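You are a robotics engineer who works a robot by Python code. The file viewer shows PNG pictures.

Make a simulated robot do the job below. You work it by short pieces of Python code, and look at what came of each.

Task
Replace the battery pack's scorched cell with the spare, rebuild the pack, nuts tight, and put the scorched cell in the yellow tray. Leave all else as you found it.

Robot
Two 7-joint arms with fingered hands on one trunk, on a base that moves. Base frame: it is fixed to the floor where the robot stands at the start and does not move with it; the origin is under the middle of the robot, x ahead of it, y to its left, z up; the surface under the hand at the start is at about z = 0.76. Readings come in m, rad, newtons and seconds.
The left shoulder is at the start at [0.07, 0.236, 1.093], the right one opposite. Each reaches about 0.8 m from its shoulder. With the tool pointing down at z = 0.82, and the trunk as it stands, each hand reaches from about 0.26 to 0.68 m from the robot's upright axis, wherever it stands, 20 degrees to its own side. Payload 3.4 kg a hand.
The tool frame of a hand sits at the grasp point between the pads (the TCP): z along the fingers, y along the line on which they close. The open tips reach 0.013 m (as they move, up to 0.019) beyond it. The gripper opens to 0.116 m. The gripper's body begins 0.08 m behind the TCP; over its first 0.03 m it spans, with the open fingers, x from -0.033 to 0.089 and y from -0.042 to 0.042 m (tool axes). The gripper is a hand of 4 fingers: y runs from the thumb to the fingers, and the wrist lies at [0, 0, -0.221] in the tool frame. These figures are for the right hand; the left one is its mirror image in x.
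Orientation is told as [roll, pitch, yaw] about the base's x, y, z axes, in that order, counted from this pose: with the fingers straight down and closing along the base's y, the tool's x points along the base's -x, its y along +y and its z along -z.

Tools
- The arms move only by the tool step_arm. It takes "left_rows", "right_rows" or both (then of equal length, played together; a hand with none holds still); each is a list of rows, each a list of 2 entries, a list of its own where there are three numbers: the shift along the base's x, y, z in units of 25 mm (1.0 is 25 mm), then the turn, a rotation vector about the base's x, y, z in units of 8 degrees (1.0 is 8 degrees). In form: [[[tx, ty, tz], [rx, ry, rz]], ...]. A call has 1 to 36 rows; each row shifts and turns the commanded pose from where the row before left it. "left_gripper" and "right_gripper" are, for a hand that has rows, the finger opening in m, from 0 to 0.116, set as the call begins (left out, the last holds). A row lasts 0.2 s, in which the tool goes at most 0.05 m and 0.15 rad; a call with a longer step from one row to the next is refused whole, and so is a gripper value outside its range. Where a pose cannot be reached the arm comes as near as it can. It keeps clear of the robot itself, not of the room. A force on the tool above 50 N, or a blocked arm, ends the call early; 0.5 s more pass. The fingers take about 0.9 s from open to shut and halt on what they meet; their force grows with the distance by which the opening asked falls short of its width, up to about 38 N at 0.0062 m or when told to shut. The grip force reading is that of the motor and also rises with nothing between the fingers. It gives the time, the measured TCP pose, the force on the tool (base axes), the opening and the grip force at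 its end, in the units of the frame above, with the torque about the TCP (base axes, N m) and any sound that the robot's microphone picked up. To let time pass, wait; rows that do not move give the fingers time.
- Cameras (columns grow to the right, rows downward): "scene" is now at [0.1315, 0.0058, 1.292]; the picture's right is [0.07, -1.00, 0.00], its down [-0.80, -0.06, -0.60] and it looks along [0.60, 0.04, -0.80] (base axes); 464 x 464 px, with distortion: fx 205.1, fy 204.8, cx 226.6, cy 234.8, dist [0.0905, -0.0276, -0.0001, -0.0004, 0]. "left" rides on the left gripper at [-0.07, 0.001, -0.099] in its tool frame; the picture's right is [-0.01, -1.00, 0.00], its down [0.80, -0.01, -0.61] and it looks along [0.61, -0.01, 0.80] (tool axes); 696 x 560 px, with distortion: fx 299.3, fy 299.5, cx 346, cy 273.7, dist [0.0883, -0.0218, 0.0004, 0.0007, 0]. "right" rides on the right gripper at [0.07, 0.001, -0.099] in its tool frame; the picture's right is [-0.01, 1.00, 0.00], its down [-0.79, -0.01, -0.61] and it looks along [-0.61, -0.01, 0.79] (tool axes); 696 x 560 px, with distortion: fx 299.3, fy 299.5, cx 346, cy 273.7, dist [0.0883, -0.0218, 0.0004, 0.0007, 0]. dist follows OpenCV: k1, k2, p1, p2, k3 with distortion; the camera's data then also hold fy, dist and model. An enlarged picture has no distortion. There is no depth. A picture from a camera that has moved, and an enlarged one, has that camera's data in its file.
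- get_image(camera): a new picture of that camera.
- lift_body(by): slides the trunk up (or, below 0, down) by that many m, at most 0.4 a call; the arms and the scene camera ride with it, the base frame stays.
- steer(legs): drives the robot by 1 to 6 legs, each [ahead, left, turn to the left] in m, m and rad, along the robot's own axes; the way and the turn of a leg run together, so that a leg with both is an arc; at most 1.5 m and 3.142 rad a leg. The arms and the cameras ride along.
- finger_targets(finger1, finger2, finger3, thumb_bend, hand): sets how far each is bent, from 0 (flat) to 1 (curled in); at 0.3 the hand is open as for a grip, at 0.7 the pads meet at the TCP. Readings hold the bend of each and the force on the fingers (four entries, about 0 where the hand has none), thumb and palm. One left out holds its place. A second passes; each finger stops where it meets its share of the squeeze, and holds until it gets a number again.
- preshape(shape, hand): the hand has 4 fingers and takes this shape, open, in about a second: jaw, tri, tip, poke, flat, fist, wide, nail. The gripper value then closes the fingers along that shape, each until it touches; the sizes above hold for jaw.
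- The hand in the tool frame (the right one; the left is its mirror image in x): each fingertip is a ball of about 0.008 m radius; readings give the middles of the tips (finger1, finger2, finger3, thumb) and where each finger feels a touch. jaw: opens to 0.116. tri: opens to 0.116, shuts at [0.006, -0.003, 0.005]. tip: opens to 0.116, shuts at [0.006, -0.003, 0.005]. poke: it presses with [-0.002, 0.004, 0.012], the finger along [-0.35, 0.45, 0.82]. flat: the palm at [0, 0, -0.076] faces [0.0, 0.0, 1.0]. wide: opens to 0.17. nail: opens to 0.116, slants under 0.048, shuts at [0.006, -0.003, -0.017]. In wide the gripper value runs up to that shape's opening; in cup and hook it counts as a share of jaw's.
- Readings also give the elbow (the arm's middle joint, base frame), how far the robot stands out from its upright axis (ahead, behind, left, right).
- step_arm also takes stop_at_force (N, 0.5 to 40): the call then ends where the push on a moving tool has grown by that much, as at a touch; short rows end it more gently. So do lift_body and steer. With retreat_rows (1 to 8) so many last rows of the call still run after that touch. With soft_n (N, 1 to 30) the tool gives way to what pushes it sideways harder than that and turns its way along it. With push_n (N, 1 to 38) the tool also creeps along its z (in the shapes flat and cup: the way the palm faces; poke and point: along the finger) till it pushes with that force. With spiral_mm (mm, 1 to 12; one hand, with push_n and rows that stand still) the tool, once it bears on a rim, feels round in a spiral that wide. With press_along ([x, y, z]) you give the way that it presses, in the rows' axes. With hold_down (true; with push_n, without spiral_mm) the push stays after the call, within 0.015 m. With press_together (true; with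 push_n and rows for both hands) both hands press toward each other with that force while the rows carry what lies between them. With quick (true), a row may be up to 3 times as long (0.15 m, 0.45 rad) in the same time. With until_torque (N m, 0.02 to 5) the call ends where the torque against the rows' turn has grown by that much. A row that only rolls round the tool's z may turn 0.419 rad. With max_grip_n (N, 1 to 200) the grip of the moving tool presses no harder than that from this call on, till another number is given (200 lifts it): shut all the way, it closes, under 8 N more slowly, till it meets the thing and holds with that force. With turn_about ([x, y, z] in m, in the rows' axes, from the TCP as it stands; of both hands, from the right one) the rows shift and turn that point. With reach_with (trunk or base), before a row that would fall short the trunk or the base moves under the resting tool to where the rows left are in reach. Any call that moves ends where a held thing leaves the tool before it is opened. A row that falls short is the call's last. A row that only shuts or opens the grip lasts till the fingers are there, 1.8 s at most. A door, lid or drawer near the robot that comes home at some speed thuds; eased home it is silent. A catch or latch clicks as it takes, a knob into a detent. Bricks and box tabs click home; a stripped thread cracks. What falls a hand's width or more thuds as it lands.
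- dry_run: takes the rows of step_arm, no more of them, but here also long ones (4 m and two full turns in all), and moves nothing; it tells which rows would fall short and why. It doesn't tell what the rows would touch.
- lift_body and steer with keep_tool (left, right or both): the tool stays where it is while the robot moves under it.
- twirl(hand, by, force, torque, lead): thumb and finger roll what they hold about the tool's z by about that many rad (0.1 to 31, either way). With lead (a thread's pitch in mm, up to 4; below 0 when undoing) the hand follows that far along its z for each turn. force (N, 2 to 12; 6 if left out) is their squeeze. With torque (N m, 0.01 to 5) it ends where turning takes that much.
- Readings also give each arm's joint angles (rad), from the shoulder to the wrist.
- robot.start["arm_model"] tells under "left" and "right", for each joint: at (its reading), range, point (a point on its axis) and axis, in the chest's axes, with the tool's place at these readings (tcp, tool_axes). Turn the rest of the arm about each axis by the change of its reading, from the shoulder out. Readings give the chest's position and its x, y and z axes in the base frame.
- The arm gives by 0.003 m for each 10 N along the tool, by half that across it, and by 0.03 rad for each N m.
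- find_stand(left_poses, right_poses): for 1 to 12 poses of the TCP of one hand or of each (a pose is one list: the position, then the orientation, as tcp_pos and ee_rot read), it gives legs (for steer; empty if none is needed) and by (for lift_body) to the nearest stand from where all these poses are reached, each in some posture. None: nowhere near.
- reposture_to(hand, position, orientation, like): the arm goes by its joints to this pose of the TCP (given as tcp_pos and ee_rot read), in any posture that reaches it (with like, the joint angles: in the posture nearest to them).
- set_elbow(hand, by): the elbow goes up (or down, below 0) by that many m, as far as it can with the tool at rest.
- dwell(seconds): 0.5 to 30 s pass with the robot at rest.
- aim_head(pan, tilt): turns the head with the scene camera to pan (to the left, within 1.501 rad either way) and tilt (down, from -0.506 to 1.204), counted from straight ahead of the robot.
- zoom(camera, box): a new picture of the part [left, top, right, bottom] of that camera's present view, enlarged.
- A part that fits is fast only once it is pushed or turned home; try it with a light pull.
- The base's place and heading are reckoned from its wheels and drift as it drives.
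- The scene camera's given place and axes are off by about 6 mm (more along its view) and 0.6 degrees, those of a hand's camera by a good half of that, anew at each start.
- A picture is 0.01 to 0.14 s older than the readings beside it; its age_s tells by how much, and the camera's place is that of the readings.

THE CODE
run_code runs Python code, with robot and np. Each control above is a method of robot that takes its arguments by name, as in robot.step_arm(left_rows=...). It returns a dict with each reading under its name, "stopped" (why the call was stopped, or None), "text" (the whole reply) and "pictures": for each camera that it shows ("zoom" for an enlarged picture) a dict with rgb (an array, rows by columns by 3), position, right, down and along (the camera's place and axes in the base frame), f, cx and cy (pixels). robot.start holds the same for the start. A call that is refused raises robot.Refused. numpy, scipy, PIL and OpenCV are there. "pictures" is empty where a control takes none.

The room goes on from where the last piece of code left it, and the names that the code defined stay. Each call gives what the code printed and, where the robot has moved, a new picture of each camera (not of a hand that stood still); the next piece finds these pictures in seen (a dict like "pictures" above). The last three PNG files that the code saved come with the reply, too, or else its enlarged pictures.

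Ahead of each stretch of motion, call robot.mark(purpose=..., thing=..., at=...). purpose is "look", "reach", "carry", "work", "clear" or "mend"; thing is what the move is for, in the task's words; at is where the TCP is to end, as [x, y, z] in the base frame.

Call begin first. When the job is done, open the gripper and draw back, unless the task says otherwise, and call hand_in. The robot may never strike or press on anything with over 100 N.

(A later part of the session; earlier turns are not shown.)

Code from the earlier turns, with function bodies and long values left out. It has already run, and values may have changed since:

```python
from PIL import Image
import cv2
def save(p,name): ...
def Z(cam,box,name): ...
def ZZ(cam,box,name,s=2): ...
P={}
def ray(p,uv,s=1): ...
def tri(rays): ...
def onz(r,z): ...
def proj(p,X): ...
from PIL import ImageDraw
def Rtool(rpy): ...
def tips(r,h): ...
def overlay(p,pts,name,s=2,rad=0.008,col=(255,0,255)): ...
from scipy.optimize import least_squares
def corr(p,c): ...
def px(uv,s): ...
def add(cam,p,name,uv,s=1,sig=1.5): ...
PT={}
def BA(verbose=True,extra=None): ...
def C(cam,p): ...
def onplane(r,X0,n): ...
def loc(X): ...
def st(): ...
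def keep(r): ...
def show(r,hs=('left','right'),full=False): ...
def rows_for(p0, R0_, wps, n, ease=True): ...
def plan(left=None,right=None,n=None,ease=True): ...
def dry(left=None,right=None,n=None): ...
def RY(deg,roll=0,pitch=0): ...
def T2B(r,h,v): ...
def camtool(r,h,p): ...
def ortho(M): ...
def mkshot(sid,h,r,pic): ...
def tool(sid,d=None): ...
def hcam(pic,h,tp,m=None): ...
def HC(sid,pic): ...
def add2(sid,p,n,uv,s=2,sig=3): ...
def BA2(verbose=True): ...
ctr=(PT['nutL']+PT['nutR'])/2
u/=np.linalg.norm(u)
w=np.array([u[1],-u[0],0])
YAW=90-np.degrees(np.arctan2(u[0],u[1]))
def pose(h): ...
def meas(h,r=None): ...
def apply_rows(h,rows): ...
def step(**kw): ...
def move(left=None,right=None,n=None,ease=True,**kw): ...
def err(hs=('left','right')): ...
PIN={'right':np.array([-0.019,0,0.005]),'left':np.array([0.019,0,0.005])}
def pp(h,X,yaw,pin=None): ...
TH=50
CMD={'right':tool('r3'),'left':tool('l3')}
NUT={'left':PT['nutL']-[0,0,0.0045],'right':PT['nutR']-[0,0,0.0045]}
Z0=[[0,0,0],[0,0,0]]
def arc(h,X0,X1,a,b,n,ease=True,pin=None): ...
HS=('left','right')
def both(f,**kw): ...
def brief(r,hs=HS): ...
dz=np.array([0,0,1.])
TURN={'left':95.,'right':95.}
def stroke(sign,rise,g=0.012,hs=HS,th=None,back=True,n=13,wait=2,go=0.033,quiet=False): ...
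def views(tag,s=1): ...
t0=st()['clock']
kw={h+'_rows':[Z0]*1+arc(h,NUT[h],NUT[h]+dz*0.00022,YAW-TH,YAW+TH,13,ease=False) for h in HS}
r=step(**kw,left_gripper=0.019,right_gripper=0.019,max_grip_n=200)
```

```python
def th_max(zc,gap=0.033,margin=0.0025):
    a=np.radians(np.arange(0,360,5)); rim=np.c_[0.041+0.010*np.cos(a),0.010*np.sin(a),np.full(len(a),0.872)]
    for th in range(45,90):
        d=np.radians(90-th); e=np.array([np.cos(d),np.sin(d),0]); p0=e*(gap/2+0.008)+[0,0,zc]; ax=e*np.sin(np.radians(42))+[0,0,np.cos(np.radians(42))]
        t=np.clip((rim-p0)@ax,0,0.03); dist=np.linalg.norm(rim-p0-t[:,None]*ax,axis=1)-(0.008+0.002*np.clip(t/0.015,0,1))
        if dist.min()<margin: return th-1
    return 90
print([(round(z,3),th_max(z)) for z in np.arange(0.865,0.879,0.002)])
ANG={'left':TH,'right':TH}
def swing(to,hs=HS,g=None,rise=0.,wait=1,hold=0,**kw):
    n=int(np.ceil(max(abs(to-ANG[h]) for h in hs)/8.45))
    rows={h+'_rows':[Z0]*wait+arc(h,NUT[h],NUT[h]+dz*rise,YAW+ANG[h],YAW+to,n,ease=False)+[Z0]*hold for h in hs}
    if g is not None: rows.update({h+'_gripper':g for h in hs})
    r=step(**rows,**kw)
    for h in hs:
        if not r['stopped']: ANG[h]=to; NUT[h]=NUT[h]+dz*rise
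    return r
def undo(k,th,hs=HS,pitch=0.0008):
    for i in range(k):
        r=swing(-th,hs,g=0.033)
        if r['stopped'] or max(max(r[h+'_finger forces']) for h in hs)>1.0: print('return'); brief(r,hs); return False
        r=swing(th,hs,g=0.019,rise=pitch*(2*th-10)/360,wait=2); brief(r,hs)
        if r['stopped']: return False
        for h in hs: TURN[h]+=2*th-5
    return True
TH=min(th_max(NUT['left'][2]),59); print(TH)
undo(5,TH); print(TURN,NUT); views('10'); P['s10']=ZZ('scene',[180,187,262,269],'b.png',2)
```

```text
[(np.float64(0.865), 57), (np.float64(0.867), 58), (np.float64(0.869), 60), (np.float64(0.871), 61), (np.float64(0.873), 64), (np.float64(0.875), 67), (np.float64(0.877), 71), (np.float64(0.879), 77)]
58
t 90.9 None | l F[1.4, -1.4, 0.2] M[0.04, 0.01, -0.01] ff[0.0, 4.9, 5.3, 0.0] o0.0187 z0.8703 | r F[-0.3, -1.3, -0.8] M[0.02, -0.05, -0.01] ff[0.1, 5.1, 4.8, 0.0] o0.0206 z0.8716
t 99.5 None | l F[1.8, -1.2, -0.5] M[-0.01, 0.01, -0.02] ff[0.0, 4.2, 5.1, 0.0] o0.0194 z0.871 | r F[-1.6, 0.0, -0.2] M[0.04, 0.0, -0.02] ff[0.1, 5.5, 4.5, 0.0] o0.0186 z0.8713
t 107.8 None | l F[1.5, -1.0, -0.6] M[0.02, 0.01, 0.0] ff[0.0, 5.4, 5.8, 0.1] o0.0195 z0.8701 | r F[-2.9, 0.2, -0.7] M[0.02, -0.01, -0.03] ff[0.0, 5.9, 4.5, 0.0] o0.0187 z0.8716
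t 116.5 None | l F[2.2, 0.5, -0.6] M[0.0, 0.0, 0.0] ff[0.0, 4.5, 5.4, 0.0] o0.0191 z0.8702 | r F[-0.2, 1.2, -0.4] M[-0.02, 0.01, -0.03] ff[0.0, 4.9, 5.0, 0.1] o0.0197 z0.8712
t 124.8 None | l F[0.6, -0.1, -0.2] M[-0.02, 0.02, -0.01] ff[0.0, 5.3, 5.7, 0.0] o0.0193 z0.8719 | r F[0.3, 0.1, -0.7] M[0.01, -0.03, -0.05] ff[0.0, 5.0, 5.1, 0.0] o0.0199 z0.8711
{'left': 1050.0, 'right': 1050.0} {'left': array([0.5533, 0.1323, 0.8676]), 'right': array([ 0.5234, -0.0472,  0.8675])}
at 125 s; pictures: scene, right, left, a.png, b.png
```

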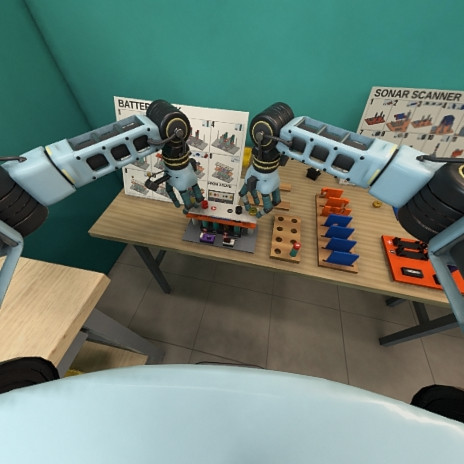

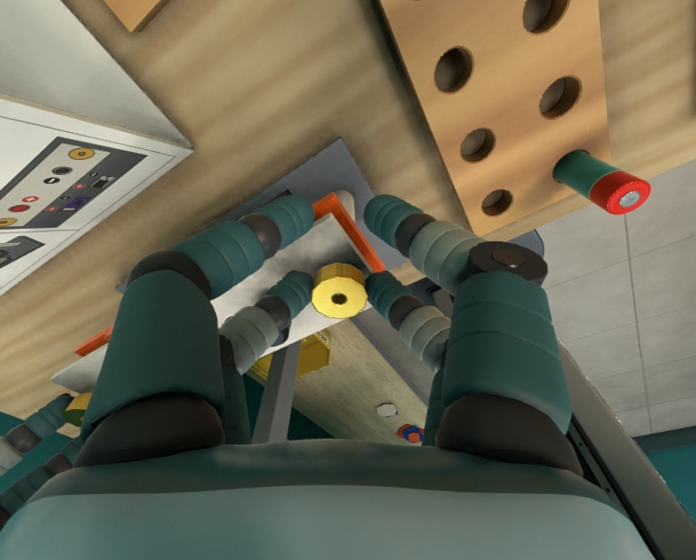

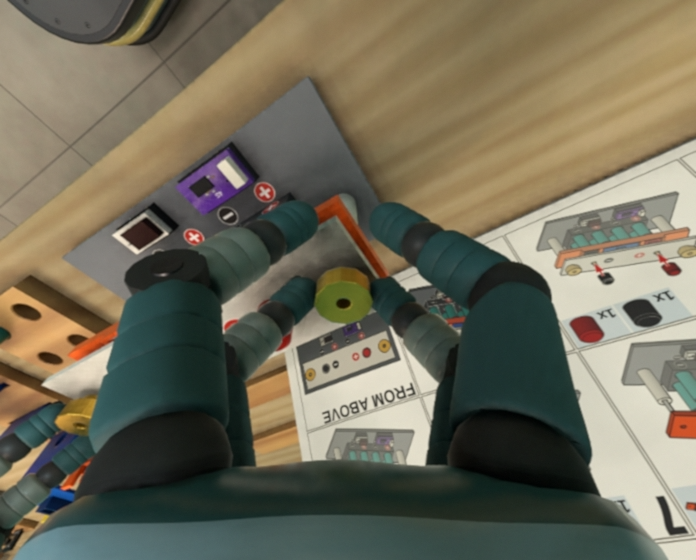

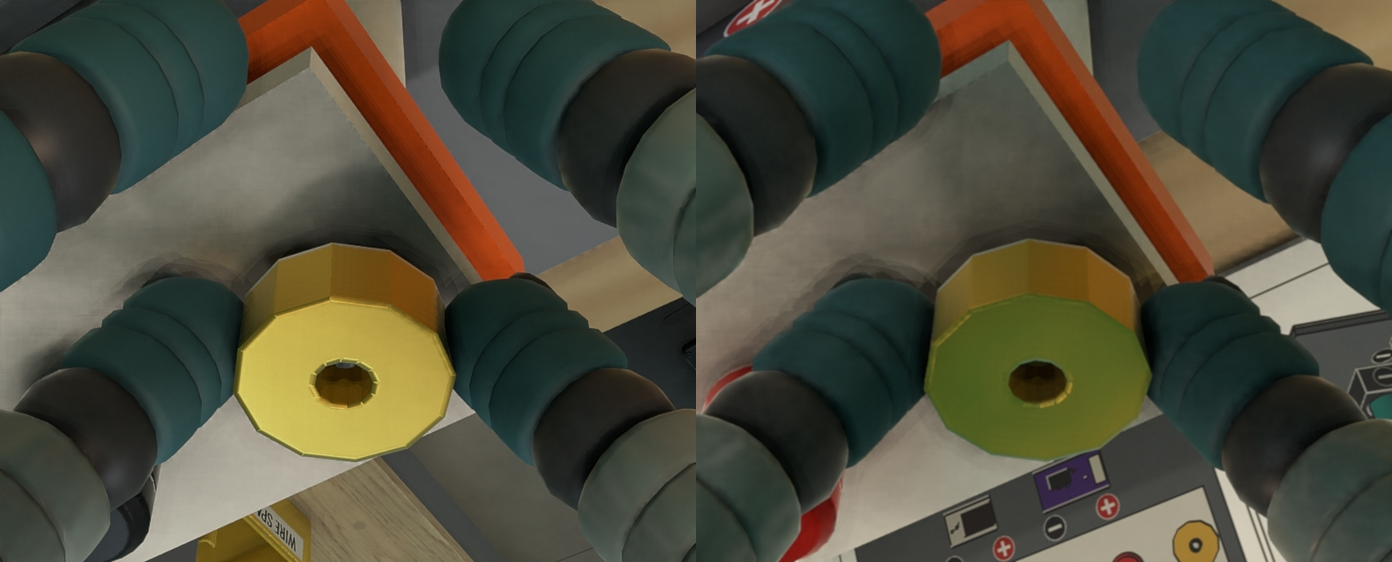

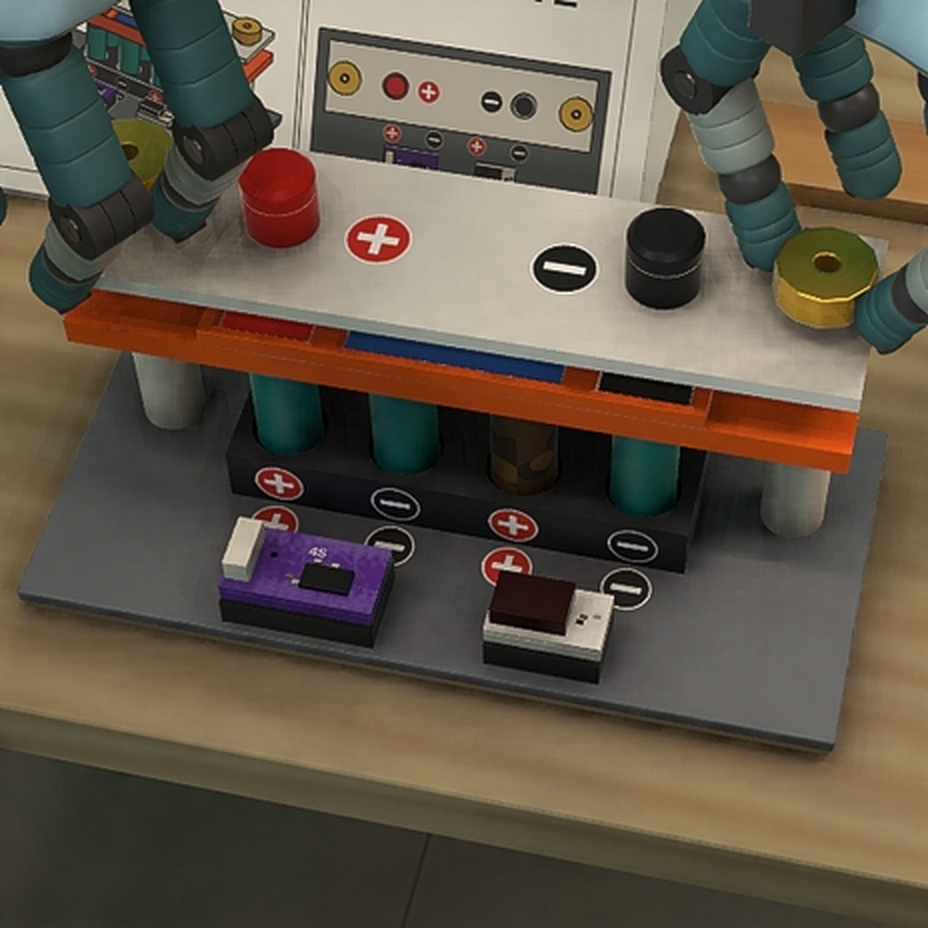

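```python
def undo(k,hs=HS,pitch=0.0008,pull=0.001):
    for i in range(k):
        th=min(th_max(NUT[hs[0]][2]-PULL[0]),62)
        r=swing(-th,hs,g=0.033,rise=-PULL[0]); PULL[0]=0
        if r['stopped'] or max(max(r[h+'_finger forces']) for h in hs)>1.0: print('return'); brief(r,hs); return False
        r=swing(th,hs,g=0.019,rise=pitch*(2*th-3)/360+pull,wait=2,hold=2); PULL[0]=pull
        for h in hs: TURN[h]+=2*th-3
        print(r['clock'],th,TURN[hs[0]],[(h[0],r.get(h+'_mean force'),r[h+'_finger forces'][1:3],r[h+'_moment'][2]) for h in hs])
        if r['stopped']: print(r['stopped']); return False
        if any(r[h+'_mean force'][2]>-0.7 for h in hs): return False
    return True
PULL=[0.]
undo(3); views('11')
```

```text
133.5 59 1165.0 [('l', [0.8, -0.14, -2.78], [4.5, 5.1], -0.02), ('r', [-0.48, -0.35, -2.05], [5.0, 4.9], 0.01)]
142.2 59 1280.0 [('l', [0.15, 1.04, -0.75], [5.2, 6.2], 0.01), ('r', [-0.22, -1.54, -1.88], [5.8, 4.5], 0.03)]
151.1 59 1395.0 [('l', [1.83, -0.08, -2.55], [4.7, 6.0], 0.03), ('r', [-0.77, 0.26, -0.19], [5.9, 5.0], -0.02)]
at 151 s; pictures: scene, a.png
```

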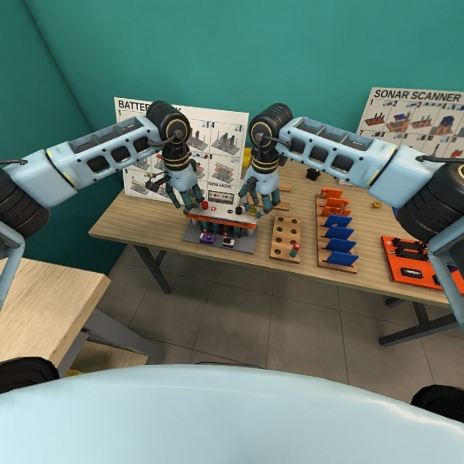

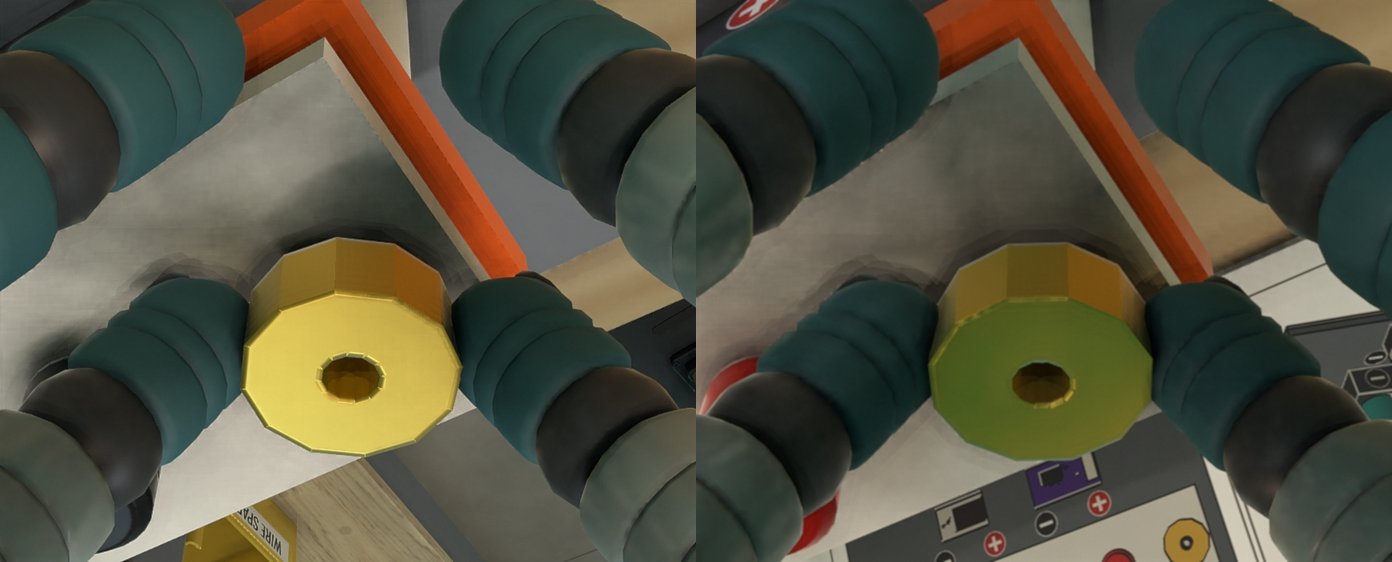

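```python
r=step(right_rows=[[[0,0,0.03],[0,0,0]]]*2+[Z0]*3); brief(r); print(r.get('right_mean force'),r.get('left_mean force'))
P['s12']=ZZ('scene',[180,187,262,269],'b.png',2)
```

```text
t 152.6 None | l F[2.7, 0.3, -3.7] M[0.03, 0.02, -0.03] ff[0.0, 5.8, 7.4, 0.0] o0.0198 z0.8724 | r F[-2.9, 1.2, -2.5] M[-0.05, 0.0, -0.04] ff[0.1, 7.7, 6.4, 0.0] o0.0193 z0.8722
[-2.18, 0.7, -1.88] [2.19, 0.21, -3.56]
at 153 s; pictures: scene, b.png
```

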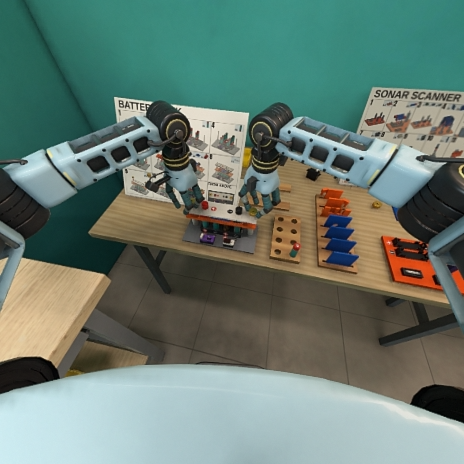

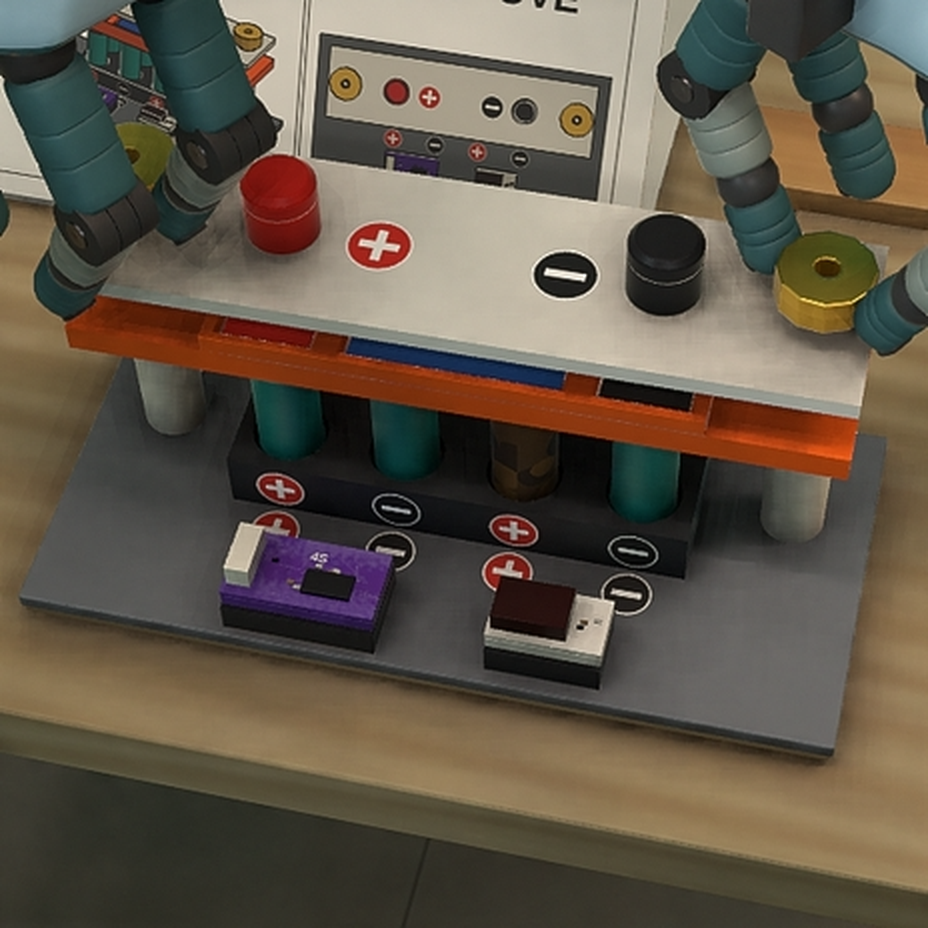

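```python
BOX={'right':[217,192,264,239],'left':[180,187,227,234]}
def sub(res):
    _,mv,_,(x,y)=cv2.minMaxLoc(res)
    def q(a,b,c): d=a-2*b+c; return 0 if d==0 else 0.5*(a-c)/d
    if 0<x<res.shape[1]-1 and 0<y<res.shape[0]-1: return np.array([x+q(*res[y,x-1:x+2]),y+q(*res[y-1:y+2,x])]),mv
    return np.array([x,y],float),mv
def label_c(im,uv,kind):
    x,y=np.round(uv).astype(int); a=im[y-45:y+45,x-50:x+50].astype(float)
    m=(a.max(2)<90) if kind=='minus' else ((a[...,0]>120)&(a[...,1]<80))
    n,lab,stt,cen=cv2.connectedComponentsWithStats(m.astype(np.uint8))
    k=1+np.argmin([np.linalg.norm(c-[50,45])+(1e3 if s[4]<300 else 0) for c,s in zip(cen[1:],stt[1:])])
    cs,_=cv2.findContours((lab==k).astype(np.uint8),cv2.RETR_EXTERNAL,cv2.CHAIN_APPROX_NONE); M=cv2.moments(max(cs,key=cv2.contourArea))
    return np.array([M['m10']/M['m00']+x-50,M['m01']/M['m00']+y-45])
def hole_c(im,uv):
    g=cv2.GaussianBlur(im[...,1].astype(np.float32),(0,0),3.5); x,y=np.round(uv).astype(int)
    a=-g[y-16:y+17,x-16:x+17]; c,_=sub(a); c=c+[x-16,y-16]
    x,y=np.round(c).astype(int); a=im[y-16:y+17,x-19:x+20,1].astype(float); bg=np.median(np.r_[a[0],a[-1],a[:,0],a[:,-1]])
    m=np.clip((bg*0.85-a)/(bg*0.2),0,1); yy,xx=np.mgrid[:a.shape[0],:a.shape[1]]
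    return np.array([(m*xx).sum()/m.sum()+x-19,(m*yy).sum()/m.sum()+y-16])
RISE={'left':[],'right':[]}
def nut_height(h,guess,name=None):
    p=robot.zoom(camera='scene',box=BOX[h])['pictures']['zoom']; c=C('scene',p)
    ln='minus' if h=='right' else 'plus'; N=PT['nutR' if h=='right' else 'nutL']
    L=label_c(p['rgb'],proj(c,PT[ln]),ln); off=L-proj(c,PT[ln])
    H=hole_c(p['rgb'],proj(c,N+dz*guess)+off)
    e=H-off-proj(c,N); j=(proj(c,N+dz*0.005)-proj(c,N))/0.005
    if name:
        im=Image.fromarray(p['rgb']).resize((928,928),Image.LANCZOS); d=ImageDraw.Draw(im)
        for q in (L,H): q=(q+.5)*2-.5; d.ellipse([q[0]-3,q[1]-3,q[0]+3,q[1]+3],fill=(255,0,255))
        im.save(name)
    return e[1]/j[1]
print('right rise mm',nut_height('right',0.003,'a.png')*1000)
NUT['right']=NUT['right']   # the 1.5 mm test lift is taken back by the next swing's first row
th=59
r=swing(-th,g=0.033,rise=-PULL[0]); PULL[0]=0; brief(r)
print('left rise mm',nut_height('left',0.003,'b.png')*1000); views('13'); Image.open('a.png').save('c.png')
print(NUT)
```

```text
right rise mm 2.988857646976318
t 157.0 None | l F[0.1, -0.1, -0.4] M[0.02, -0.02, 0.02] ff[0.0, 0.0, 0.1, 0.0] o0.0332 z0.8711 | r F[0.1, -0.2, -0.3] M[0.01, 0.01, 0.02] ff[0.0, 0.0, 0.1, 0.0] o0.0325 z0.8716
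left rise mm 2.989335387864247
{'left': array([0.5533, 0.1323, 0.8684]), 'right': array([ 0.5234, -0.0472,  0.8683])}
at 157 s; pictures: scene, right, left, b.png, a.png, c.png
```

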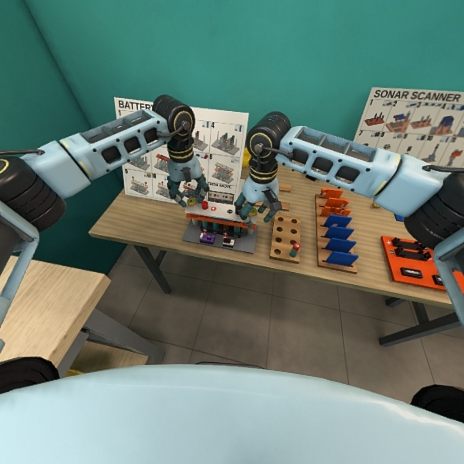

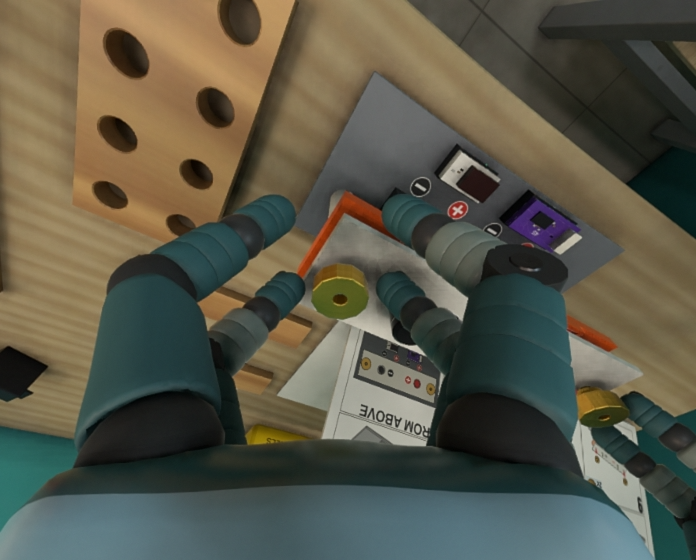

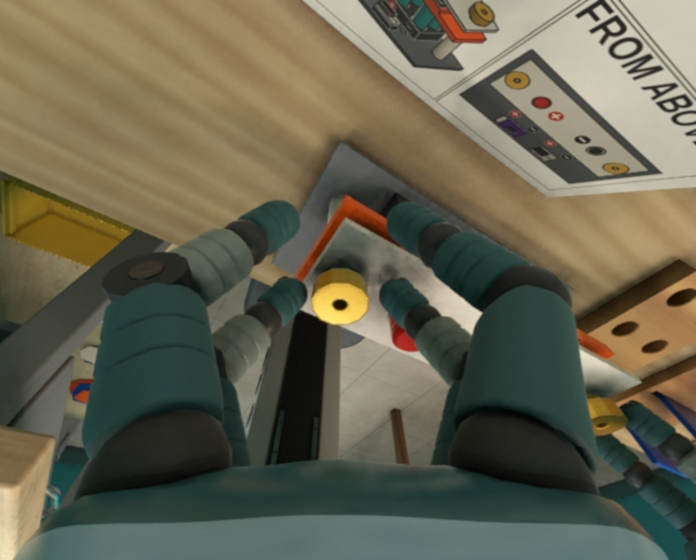

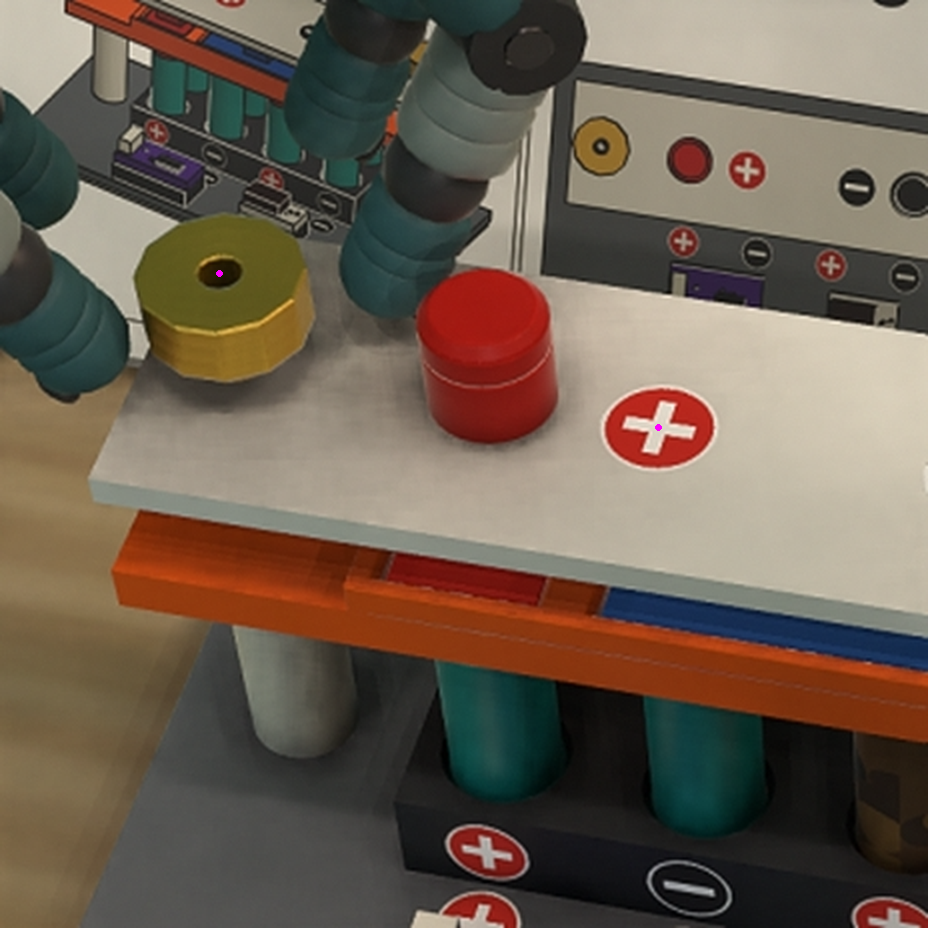

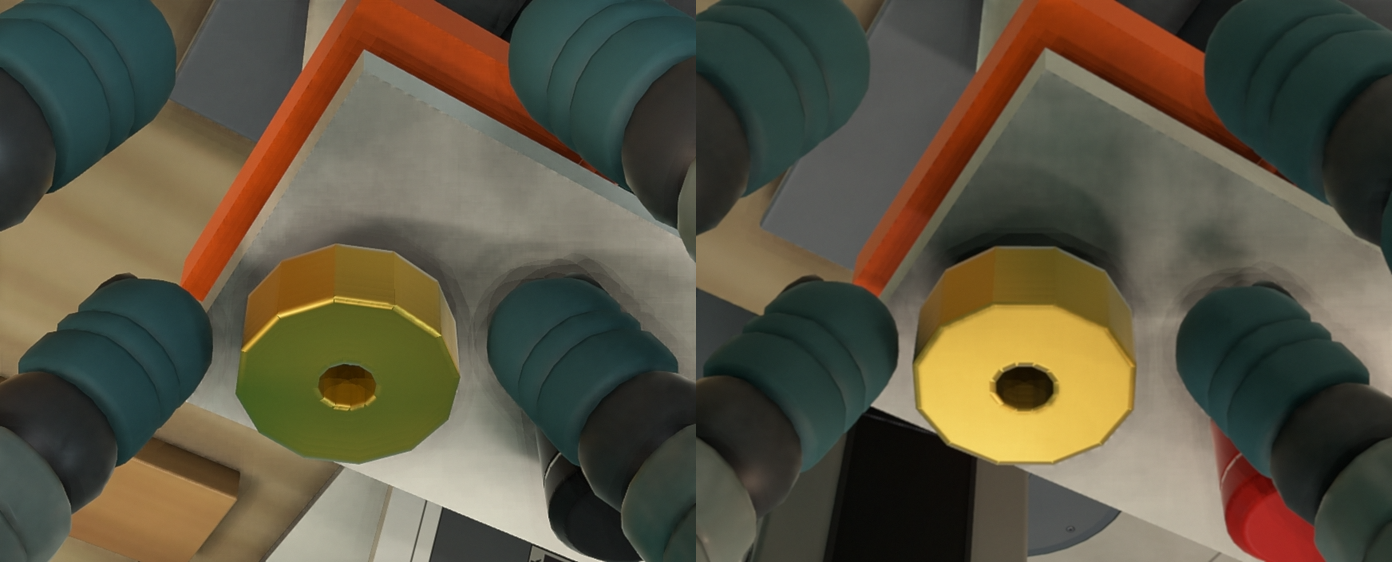

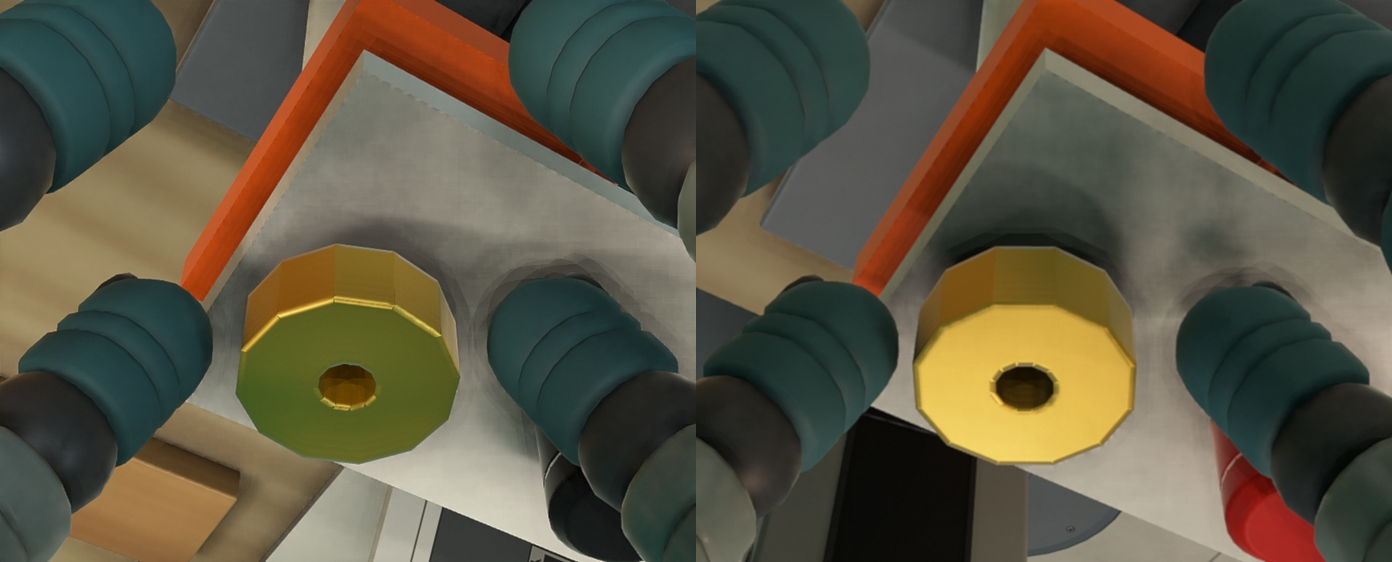

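```python
HB={'right':[250,200,430,345],'left':[255,205,435,350]}
def nut_in_tool(h,ztop,pic=None):
    p=pic or robot.zoom(camera=h,box=HB[h])['pictures']['zoom']
    c=hcam(p,h,(np.zeros(3),np.eye(3)))
    hsv=cv2.cvtColor(p['rgb'],cv2.COLOR_RGB2HSV)
    m=((hsv[...,0]>=19)&(hsv[...,0]<=50)&(hsv[...,1]>135)).astype(np.uint8)
    m[:215]=0; m[:,:205]=0; m[:,490:]=0; m[500:]=0
    m=cv2.morphologyEx(m,cv2.MORPH_OPEN,np.ones((7,7)))
    n,lab,stt,cen=cv2.connectedComponentsWithStats(m); k=1+np.argmax(stt[1:,4]); x,y,ww,hh,_=stt[k]
    obsv=np.array([x-0.5+ww/2,y+hh-0.5])
    a=np.radians(np.arange(0,360,6))
    def f(q):
        pts=np.array([proj(c,[q[0]+0.0128*np.cos(t),q[1]+0.0128*np.sin(t),ztop]) for t in a])
        return np.array([(pts[:,0].min()+pts[:,0].max())/2,pts[:,1].max()])-obsv
    s=least_squares(f,[PIN[h][0],0],x_scale=1e-3)
    return s.x,ww
H={'left':0.003,'right':0.003}; TOP={'left':PT['nutL'][2],'right':PT['nutR'][2]}
def recentre(hs=HS,gain=0.6,verbose=True):
    out=[]
    for h in hs:
        p,R=CMD[h]; p=p.copy(); p[2]+=0.5*(meas(h)[0][2]-p[2]); CMD[h]=(p,R)
        q,ww=nut_in_tool(h,p[2]-(TOP[h]+H[h]))
        e=np.array([q[0]-PIN[h][0],q[1],0]); out.append((h[0],np.round(e[:2]*1000,1).tolist(),int(ww)))
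        if 200<ww<240 and np.linalg.norm(e)<0.004: NUT[h]=NUT[h]+gain*(R@e)
        NUT[h][2]=TOP[h]+H[h]-0.0045
    return out
print(recentre(),NUT); err()
def undo(k,hs=HS):
    for i in range(k):
        th=-ANG[hs[0]]; rise=0.0008*(2*th-3)/360
        r=swing(th,hs,g=0.019,rise=rise,wait=2)
        if r['stopped']: brief(r,hs); return False
        for h in hs: TURN[h]+=2*th-3
        if 'right' in hs: H['right']=nut_height('right',H['right']+rise); RISE['right'].append(H['right'])
        th=min(th_max(NUT[hs[0]][2]),64)
        r2=swing(-th,hs,g=0.033)
        if r2['stopped'] or max(max(r2[h+'_finger forces']) for h in hs)>1.0: print('return'); brief(r2,hs); return False
        if 'left' in hs: H['left']=nut_height('left',H['left']+rise); RISE['left'].append(H['left'])
        print(r2['clock'],th,TURN[hs[0]],'rise',[round(H[h]*1000,2) for h in hs],'ff',[r[h+'_finger forces'][1:3] for h in hs],'Fz',[r[h+'_wrist_force'][2] for h in hs],recentre(hs))
        for h in hs:
            if len(RISE[h])>=3 and RISE[h][-1]-RISE[h][-3]<0.00015: print('stall',h); return False
    return True
undo(6); views('14')
```

```text
[('l', [1.1, 1.3], 222), ('r', [-1.4, -0.1], 222)] {'left': array([0.5524, 0.1327, 0.868 ]), 'right': array([ 0.5242, -0.0469,  0.8679])}
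left meas-cmd mm [ 0.5869 -0.1072 -1.1425] deg [ 0.0518 -0.2875  0.1404]
right meas-cmd mm [-0.0866 -1.9788 -1.0968] deg [ 0.084  -0.2132  0.0832]
166.5 59 1510.0 rise [np.float64(3.34), np.float64(3.27)] ff [[4.3, 6.8], [5.8, 4.0]] Fz [0.8, -1.2] [('l', [0.0, -0.4], 225), ('r', [-0.2, -0.3], 220)]
175.5 59 1625.0 rise [np.float64(3.31), np.float64(4.84)] ff [[4.2, 6.1], [6.6, 4.0]] Fz [0.1, 0.3] [('l', [-0.6, 0.2], 222), ('r', [1.5, 1.2], 220)]
184.2 59 1740.0 rise [np.float64(3.35), np.float64(5.94)] ff [[3.9, 5.8], [4.9, 4.9]] Fz [-0.8, -0.1] [('l', [-0.4, -0.4], 219), ('r', [2.4, -0.4], 214)]
stall left
at 184 s; pictures: scene, right, left, a.png
```

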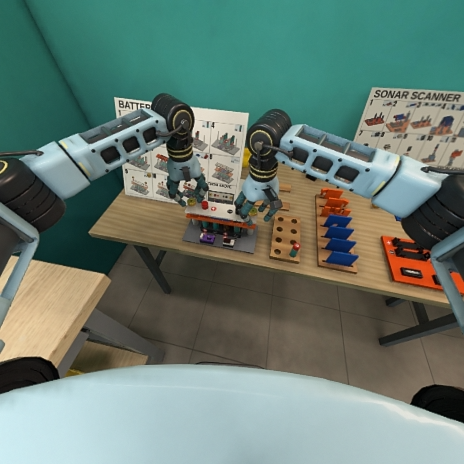

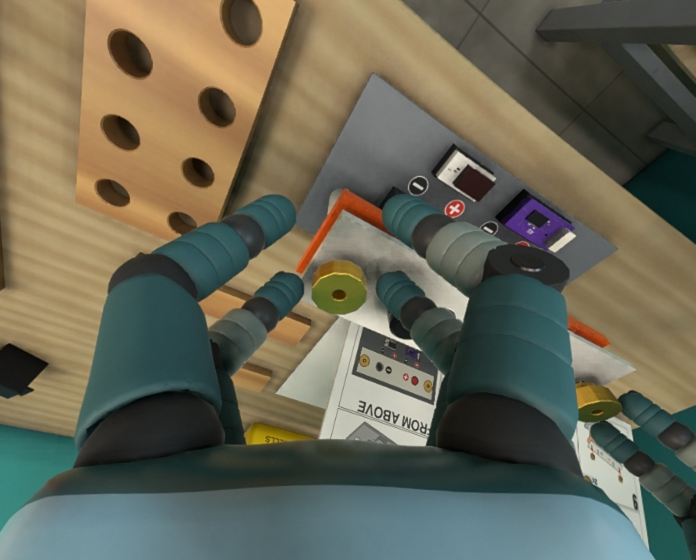

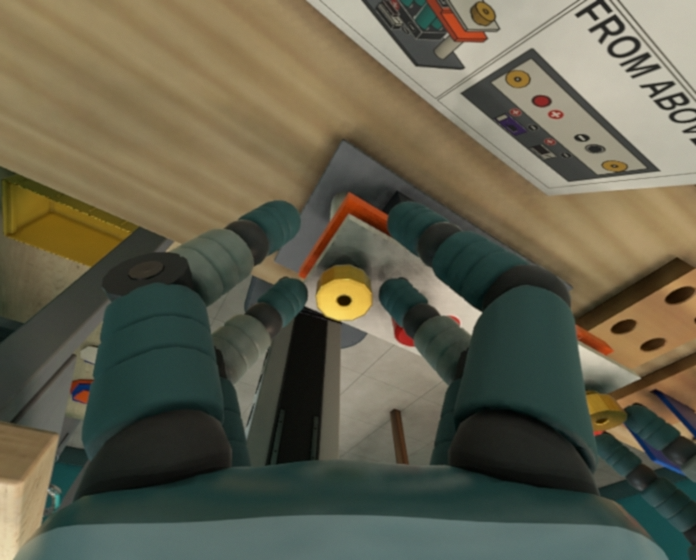

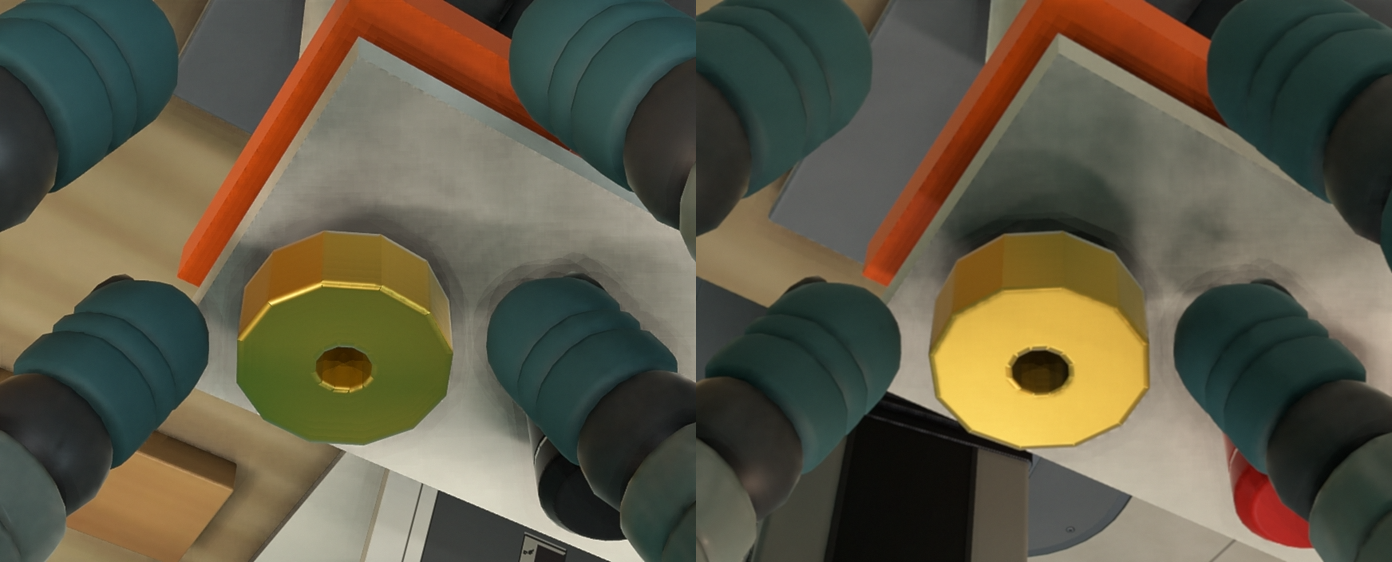

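```python
H['right']=0.0033; print(recentre(gain=0.8),NUT)
print(recentre(['right'],gain=0.0))
robot.mark(purpose='carry',thing='both nuts, off the rods',at=list(pp('right',NUT['right']+dz*0.02,YAW-59)[0]))
r=step(**{h+'_rows':arc(h,NUT[h],NUT[h],YAW+ANG[h],YAW+ANG[h],1)+[Z0]*2+[[[0,0,0.06],[0,0,0]]]*2+[Z0]*2 for h in HS},left_gripper=0.018,right_gripper=0.018)
brief(r); print(r.get('left_mean force'),r.get('right_mean force'))
if not r['stopped'] and min(r['left_mean force'][2],r['right_mean force'][2])>-1.2:
    r=step(**{h+'_rows':[[[0,0,0.12],[0,0,0]]]*2+[[[0,0,0.24],[0,0,0]]]*2 for h in HS}); brief(r)
views('15'); P['s15']=ZZ('scene',[180,177,262,259],'b.png',2)
```

```text
[('l', [-0.3, -0.4], 219), ('r', [0.0, -0.5], 214)] {'left': array([0.5534, 0.1324, 0.8684]), 'right': array([ 0.5221, -0.0478,  0.8682])}
[('r', [0.1, -0.5], 214)]
t 186.2 None | l F[-0.7, 1.2, 0.9] M[0.0, 0.02, 0.0] ff[0.0, 3.3, 2.6, 0.0] o0.0181 z0.8765 | r F[-0.1, -0.8, -0.6] M[-0.01, 0.01, 0.05] ff[0.0, 2.7, 2.7, 0.0] o0.0183 z0.8774
[-0.51, 0.57, -0.05] [0.58, -0.29, -0.46]
t 187.7 None | l F[0.6, -0.1, -0.6] M[0.04, -0.01, 0.02] ff[0.0, 5.1, 5.1, 0.0] o0.0184 z0.8934 | r F[-0.9, -0.3, -0.2] M[0.01, 0.03, -0.01] ff[0.0, 5.1, 5.1, 0.0] o0.019 z0.8937
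at 188 s; pictures: scene, right, left, a.png, b.png
```

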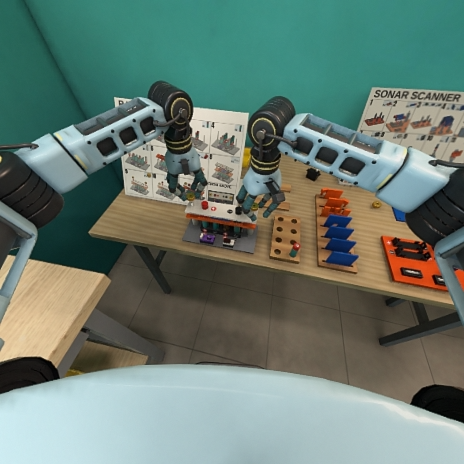

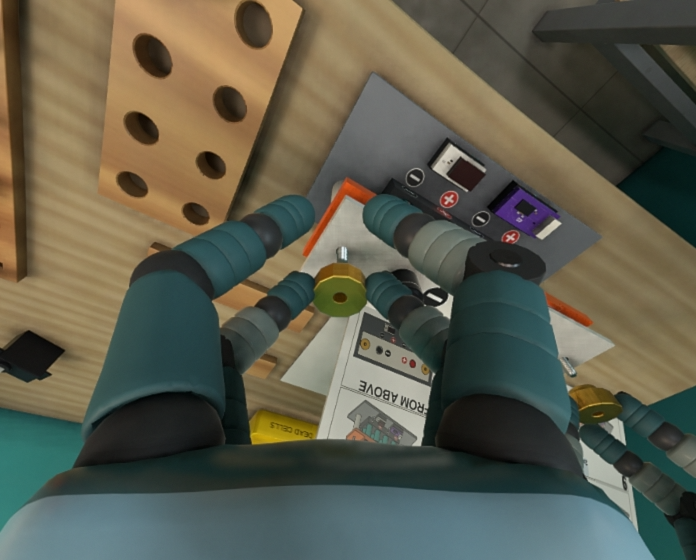

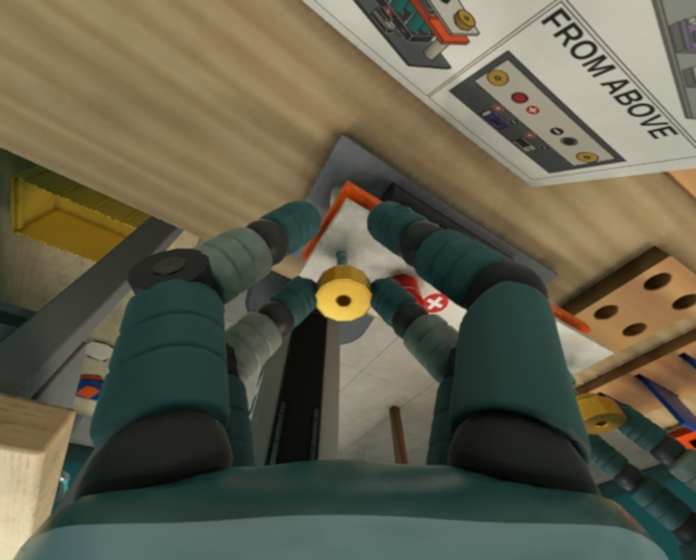

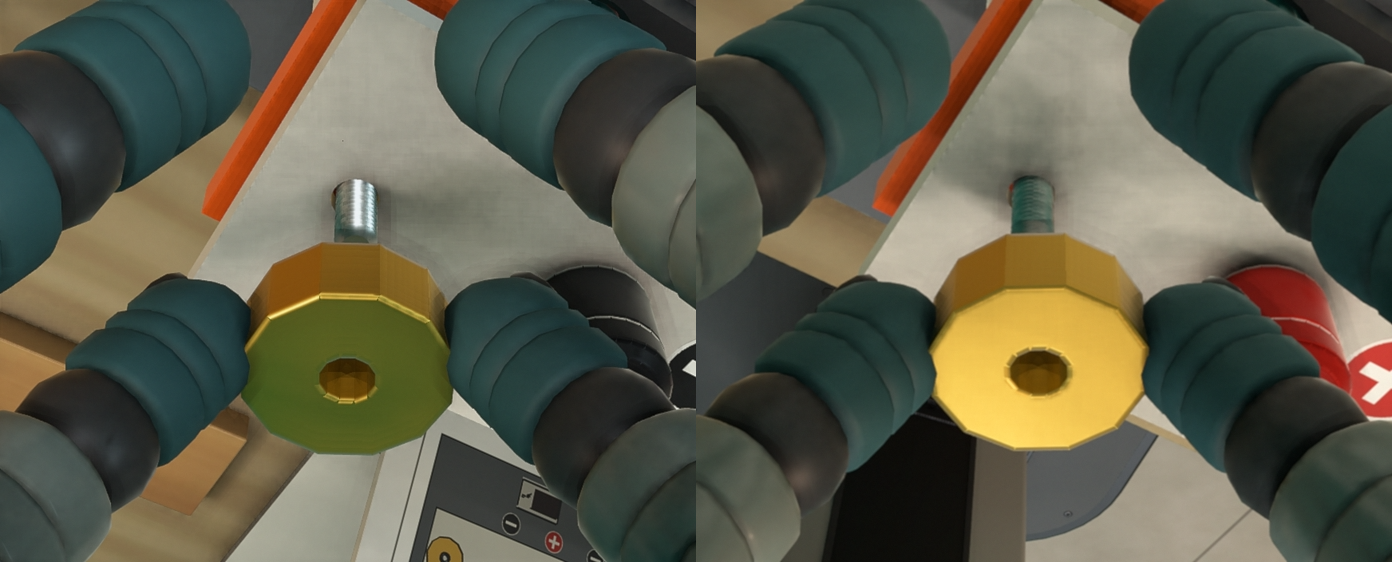

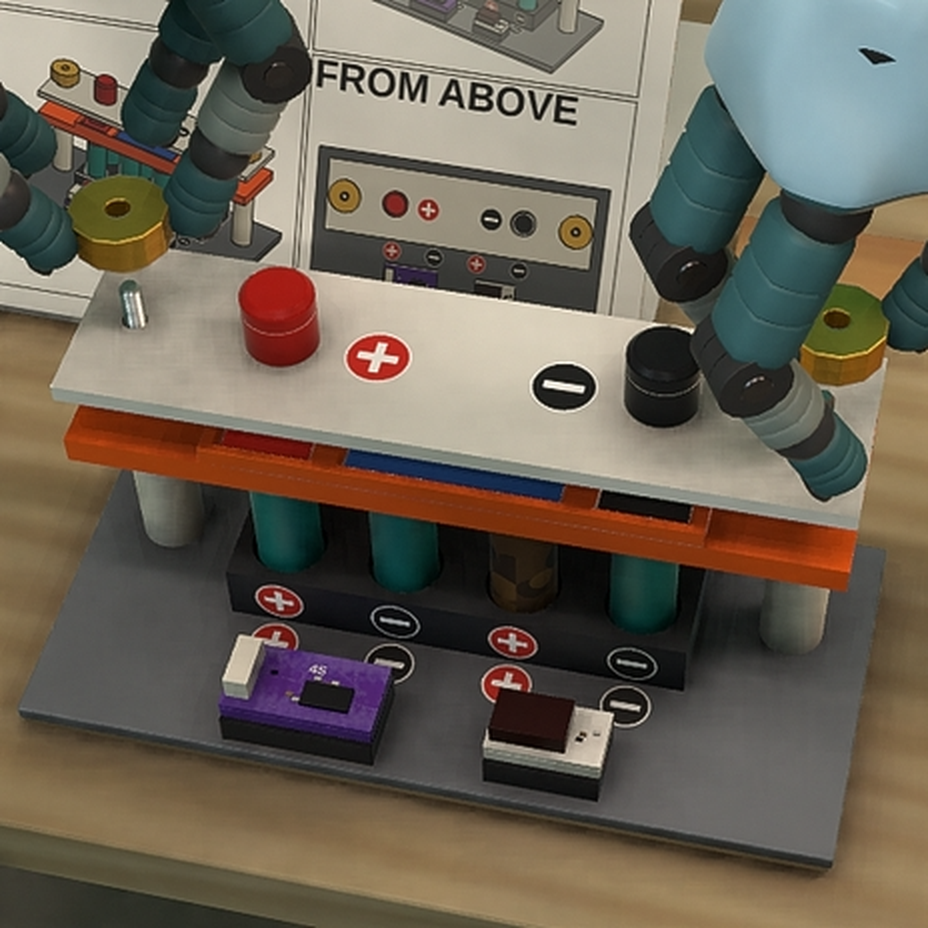

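```python
c=HC('l1',P['l1b'])
for n,uv in (('rackFL',(250,567)),('rackBL',(1254,573))):
    print(n,onplane(ray(c,uv,2),PT[n],u))
c=HC('r0',P['r_tray']); print('strip foot',onplane(ray(c,(450,128)),PT['s1FL'],w),onplane(ray(c,(179,93)),PT['s1FR'],w))
PARK={'left':ctr+u*0.175-w*0.02,'right':(PT['h3L']+PT['h3R']+PT['h4L']+PT['h4R'])/4}
PARK['left'][2]=0.758
robot.mark(purpose='carry',thing='both nuts, to a place beside the pack',at=list(pp('right',PARK['right']+dz*0.0105,YAW)[0]))
W={}
for h in HS:
    X=PARK[h]; cur=CMD[h][0]+CMD[h][1]@PIN[h]
    W[h]=[pp(h,[*(cur[:2]*0.3+X[:2]*0.7),0.885],YAW-25),pp(h,[X[0],X[1],0.845],YAW-6),pp(h,X+dz*(0.0105+0.007),YAW)]
dry(**W)
r=move(**W,n=14); brief(r); err()
views('16')
```

```text
rackFL [ 0.4363 -0.1058  0.7599]
rackBL [ 0.6056 -0.1332  0.7603]
strip foot [ 0.6625 -0.0281  0.7577] [ 0.6339 -0.1863  0.7622]
every row is in reach
left fingertips at the last pose, as now bent (base frame): [[0.538, 0.259, 0.775], [0.53, 0.222, 0.775], [0.567, 0.216, 0.775], [0.571, 0.254, 0.775]]
right fingertips at the last pose, as now bent (base frame): [[0.535, -0.205, 0.793], [0.54, -0.167, 0.793], [0.577, -0.173, 0.793], [0.569, -0.21, 0.793]]
t 191.2 None | l F[0.2, -0.7, -0.9] M[0.01, -0.02, 0.0] ff[0.1, 9.1, 9.1, 0.1] o0.0181 z0.7816 | r F[-0.3, 0.6, -0.3] M[-0.02, 0.02, -0.03] ff[0.1, 9.0, 9.0, 0.0] o0.0185 z0.7996
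left meas-cmd mm [ 0.1726 -1.3875  1.1   ] deg [-0.132  -0.094  -0.0166]
right meas-cmd mm [-2.174  -1.2853  1.1766] deg [0.2924 0.3576 0.0414]
at 191 s; pictures: scene, right, left, a.png
```

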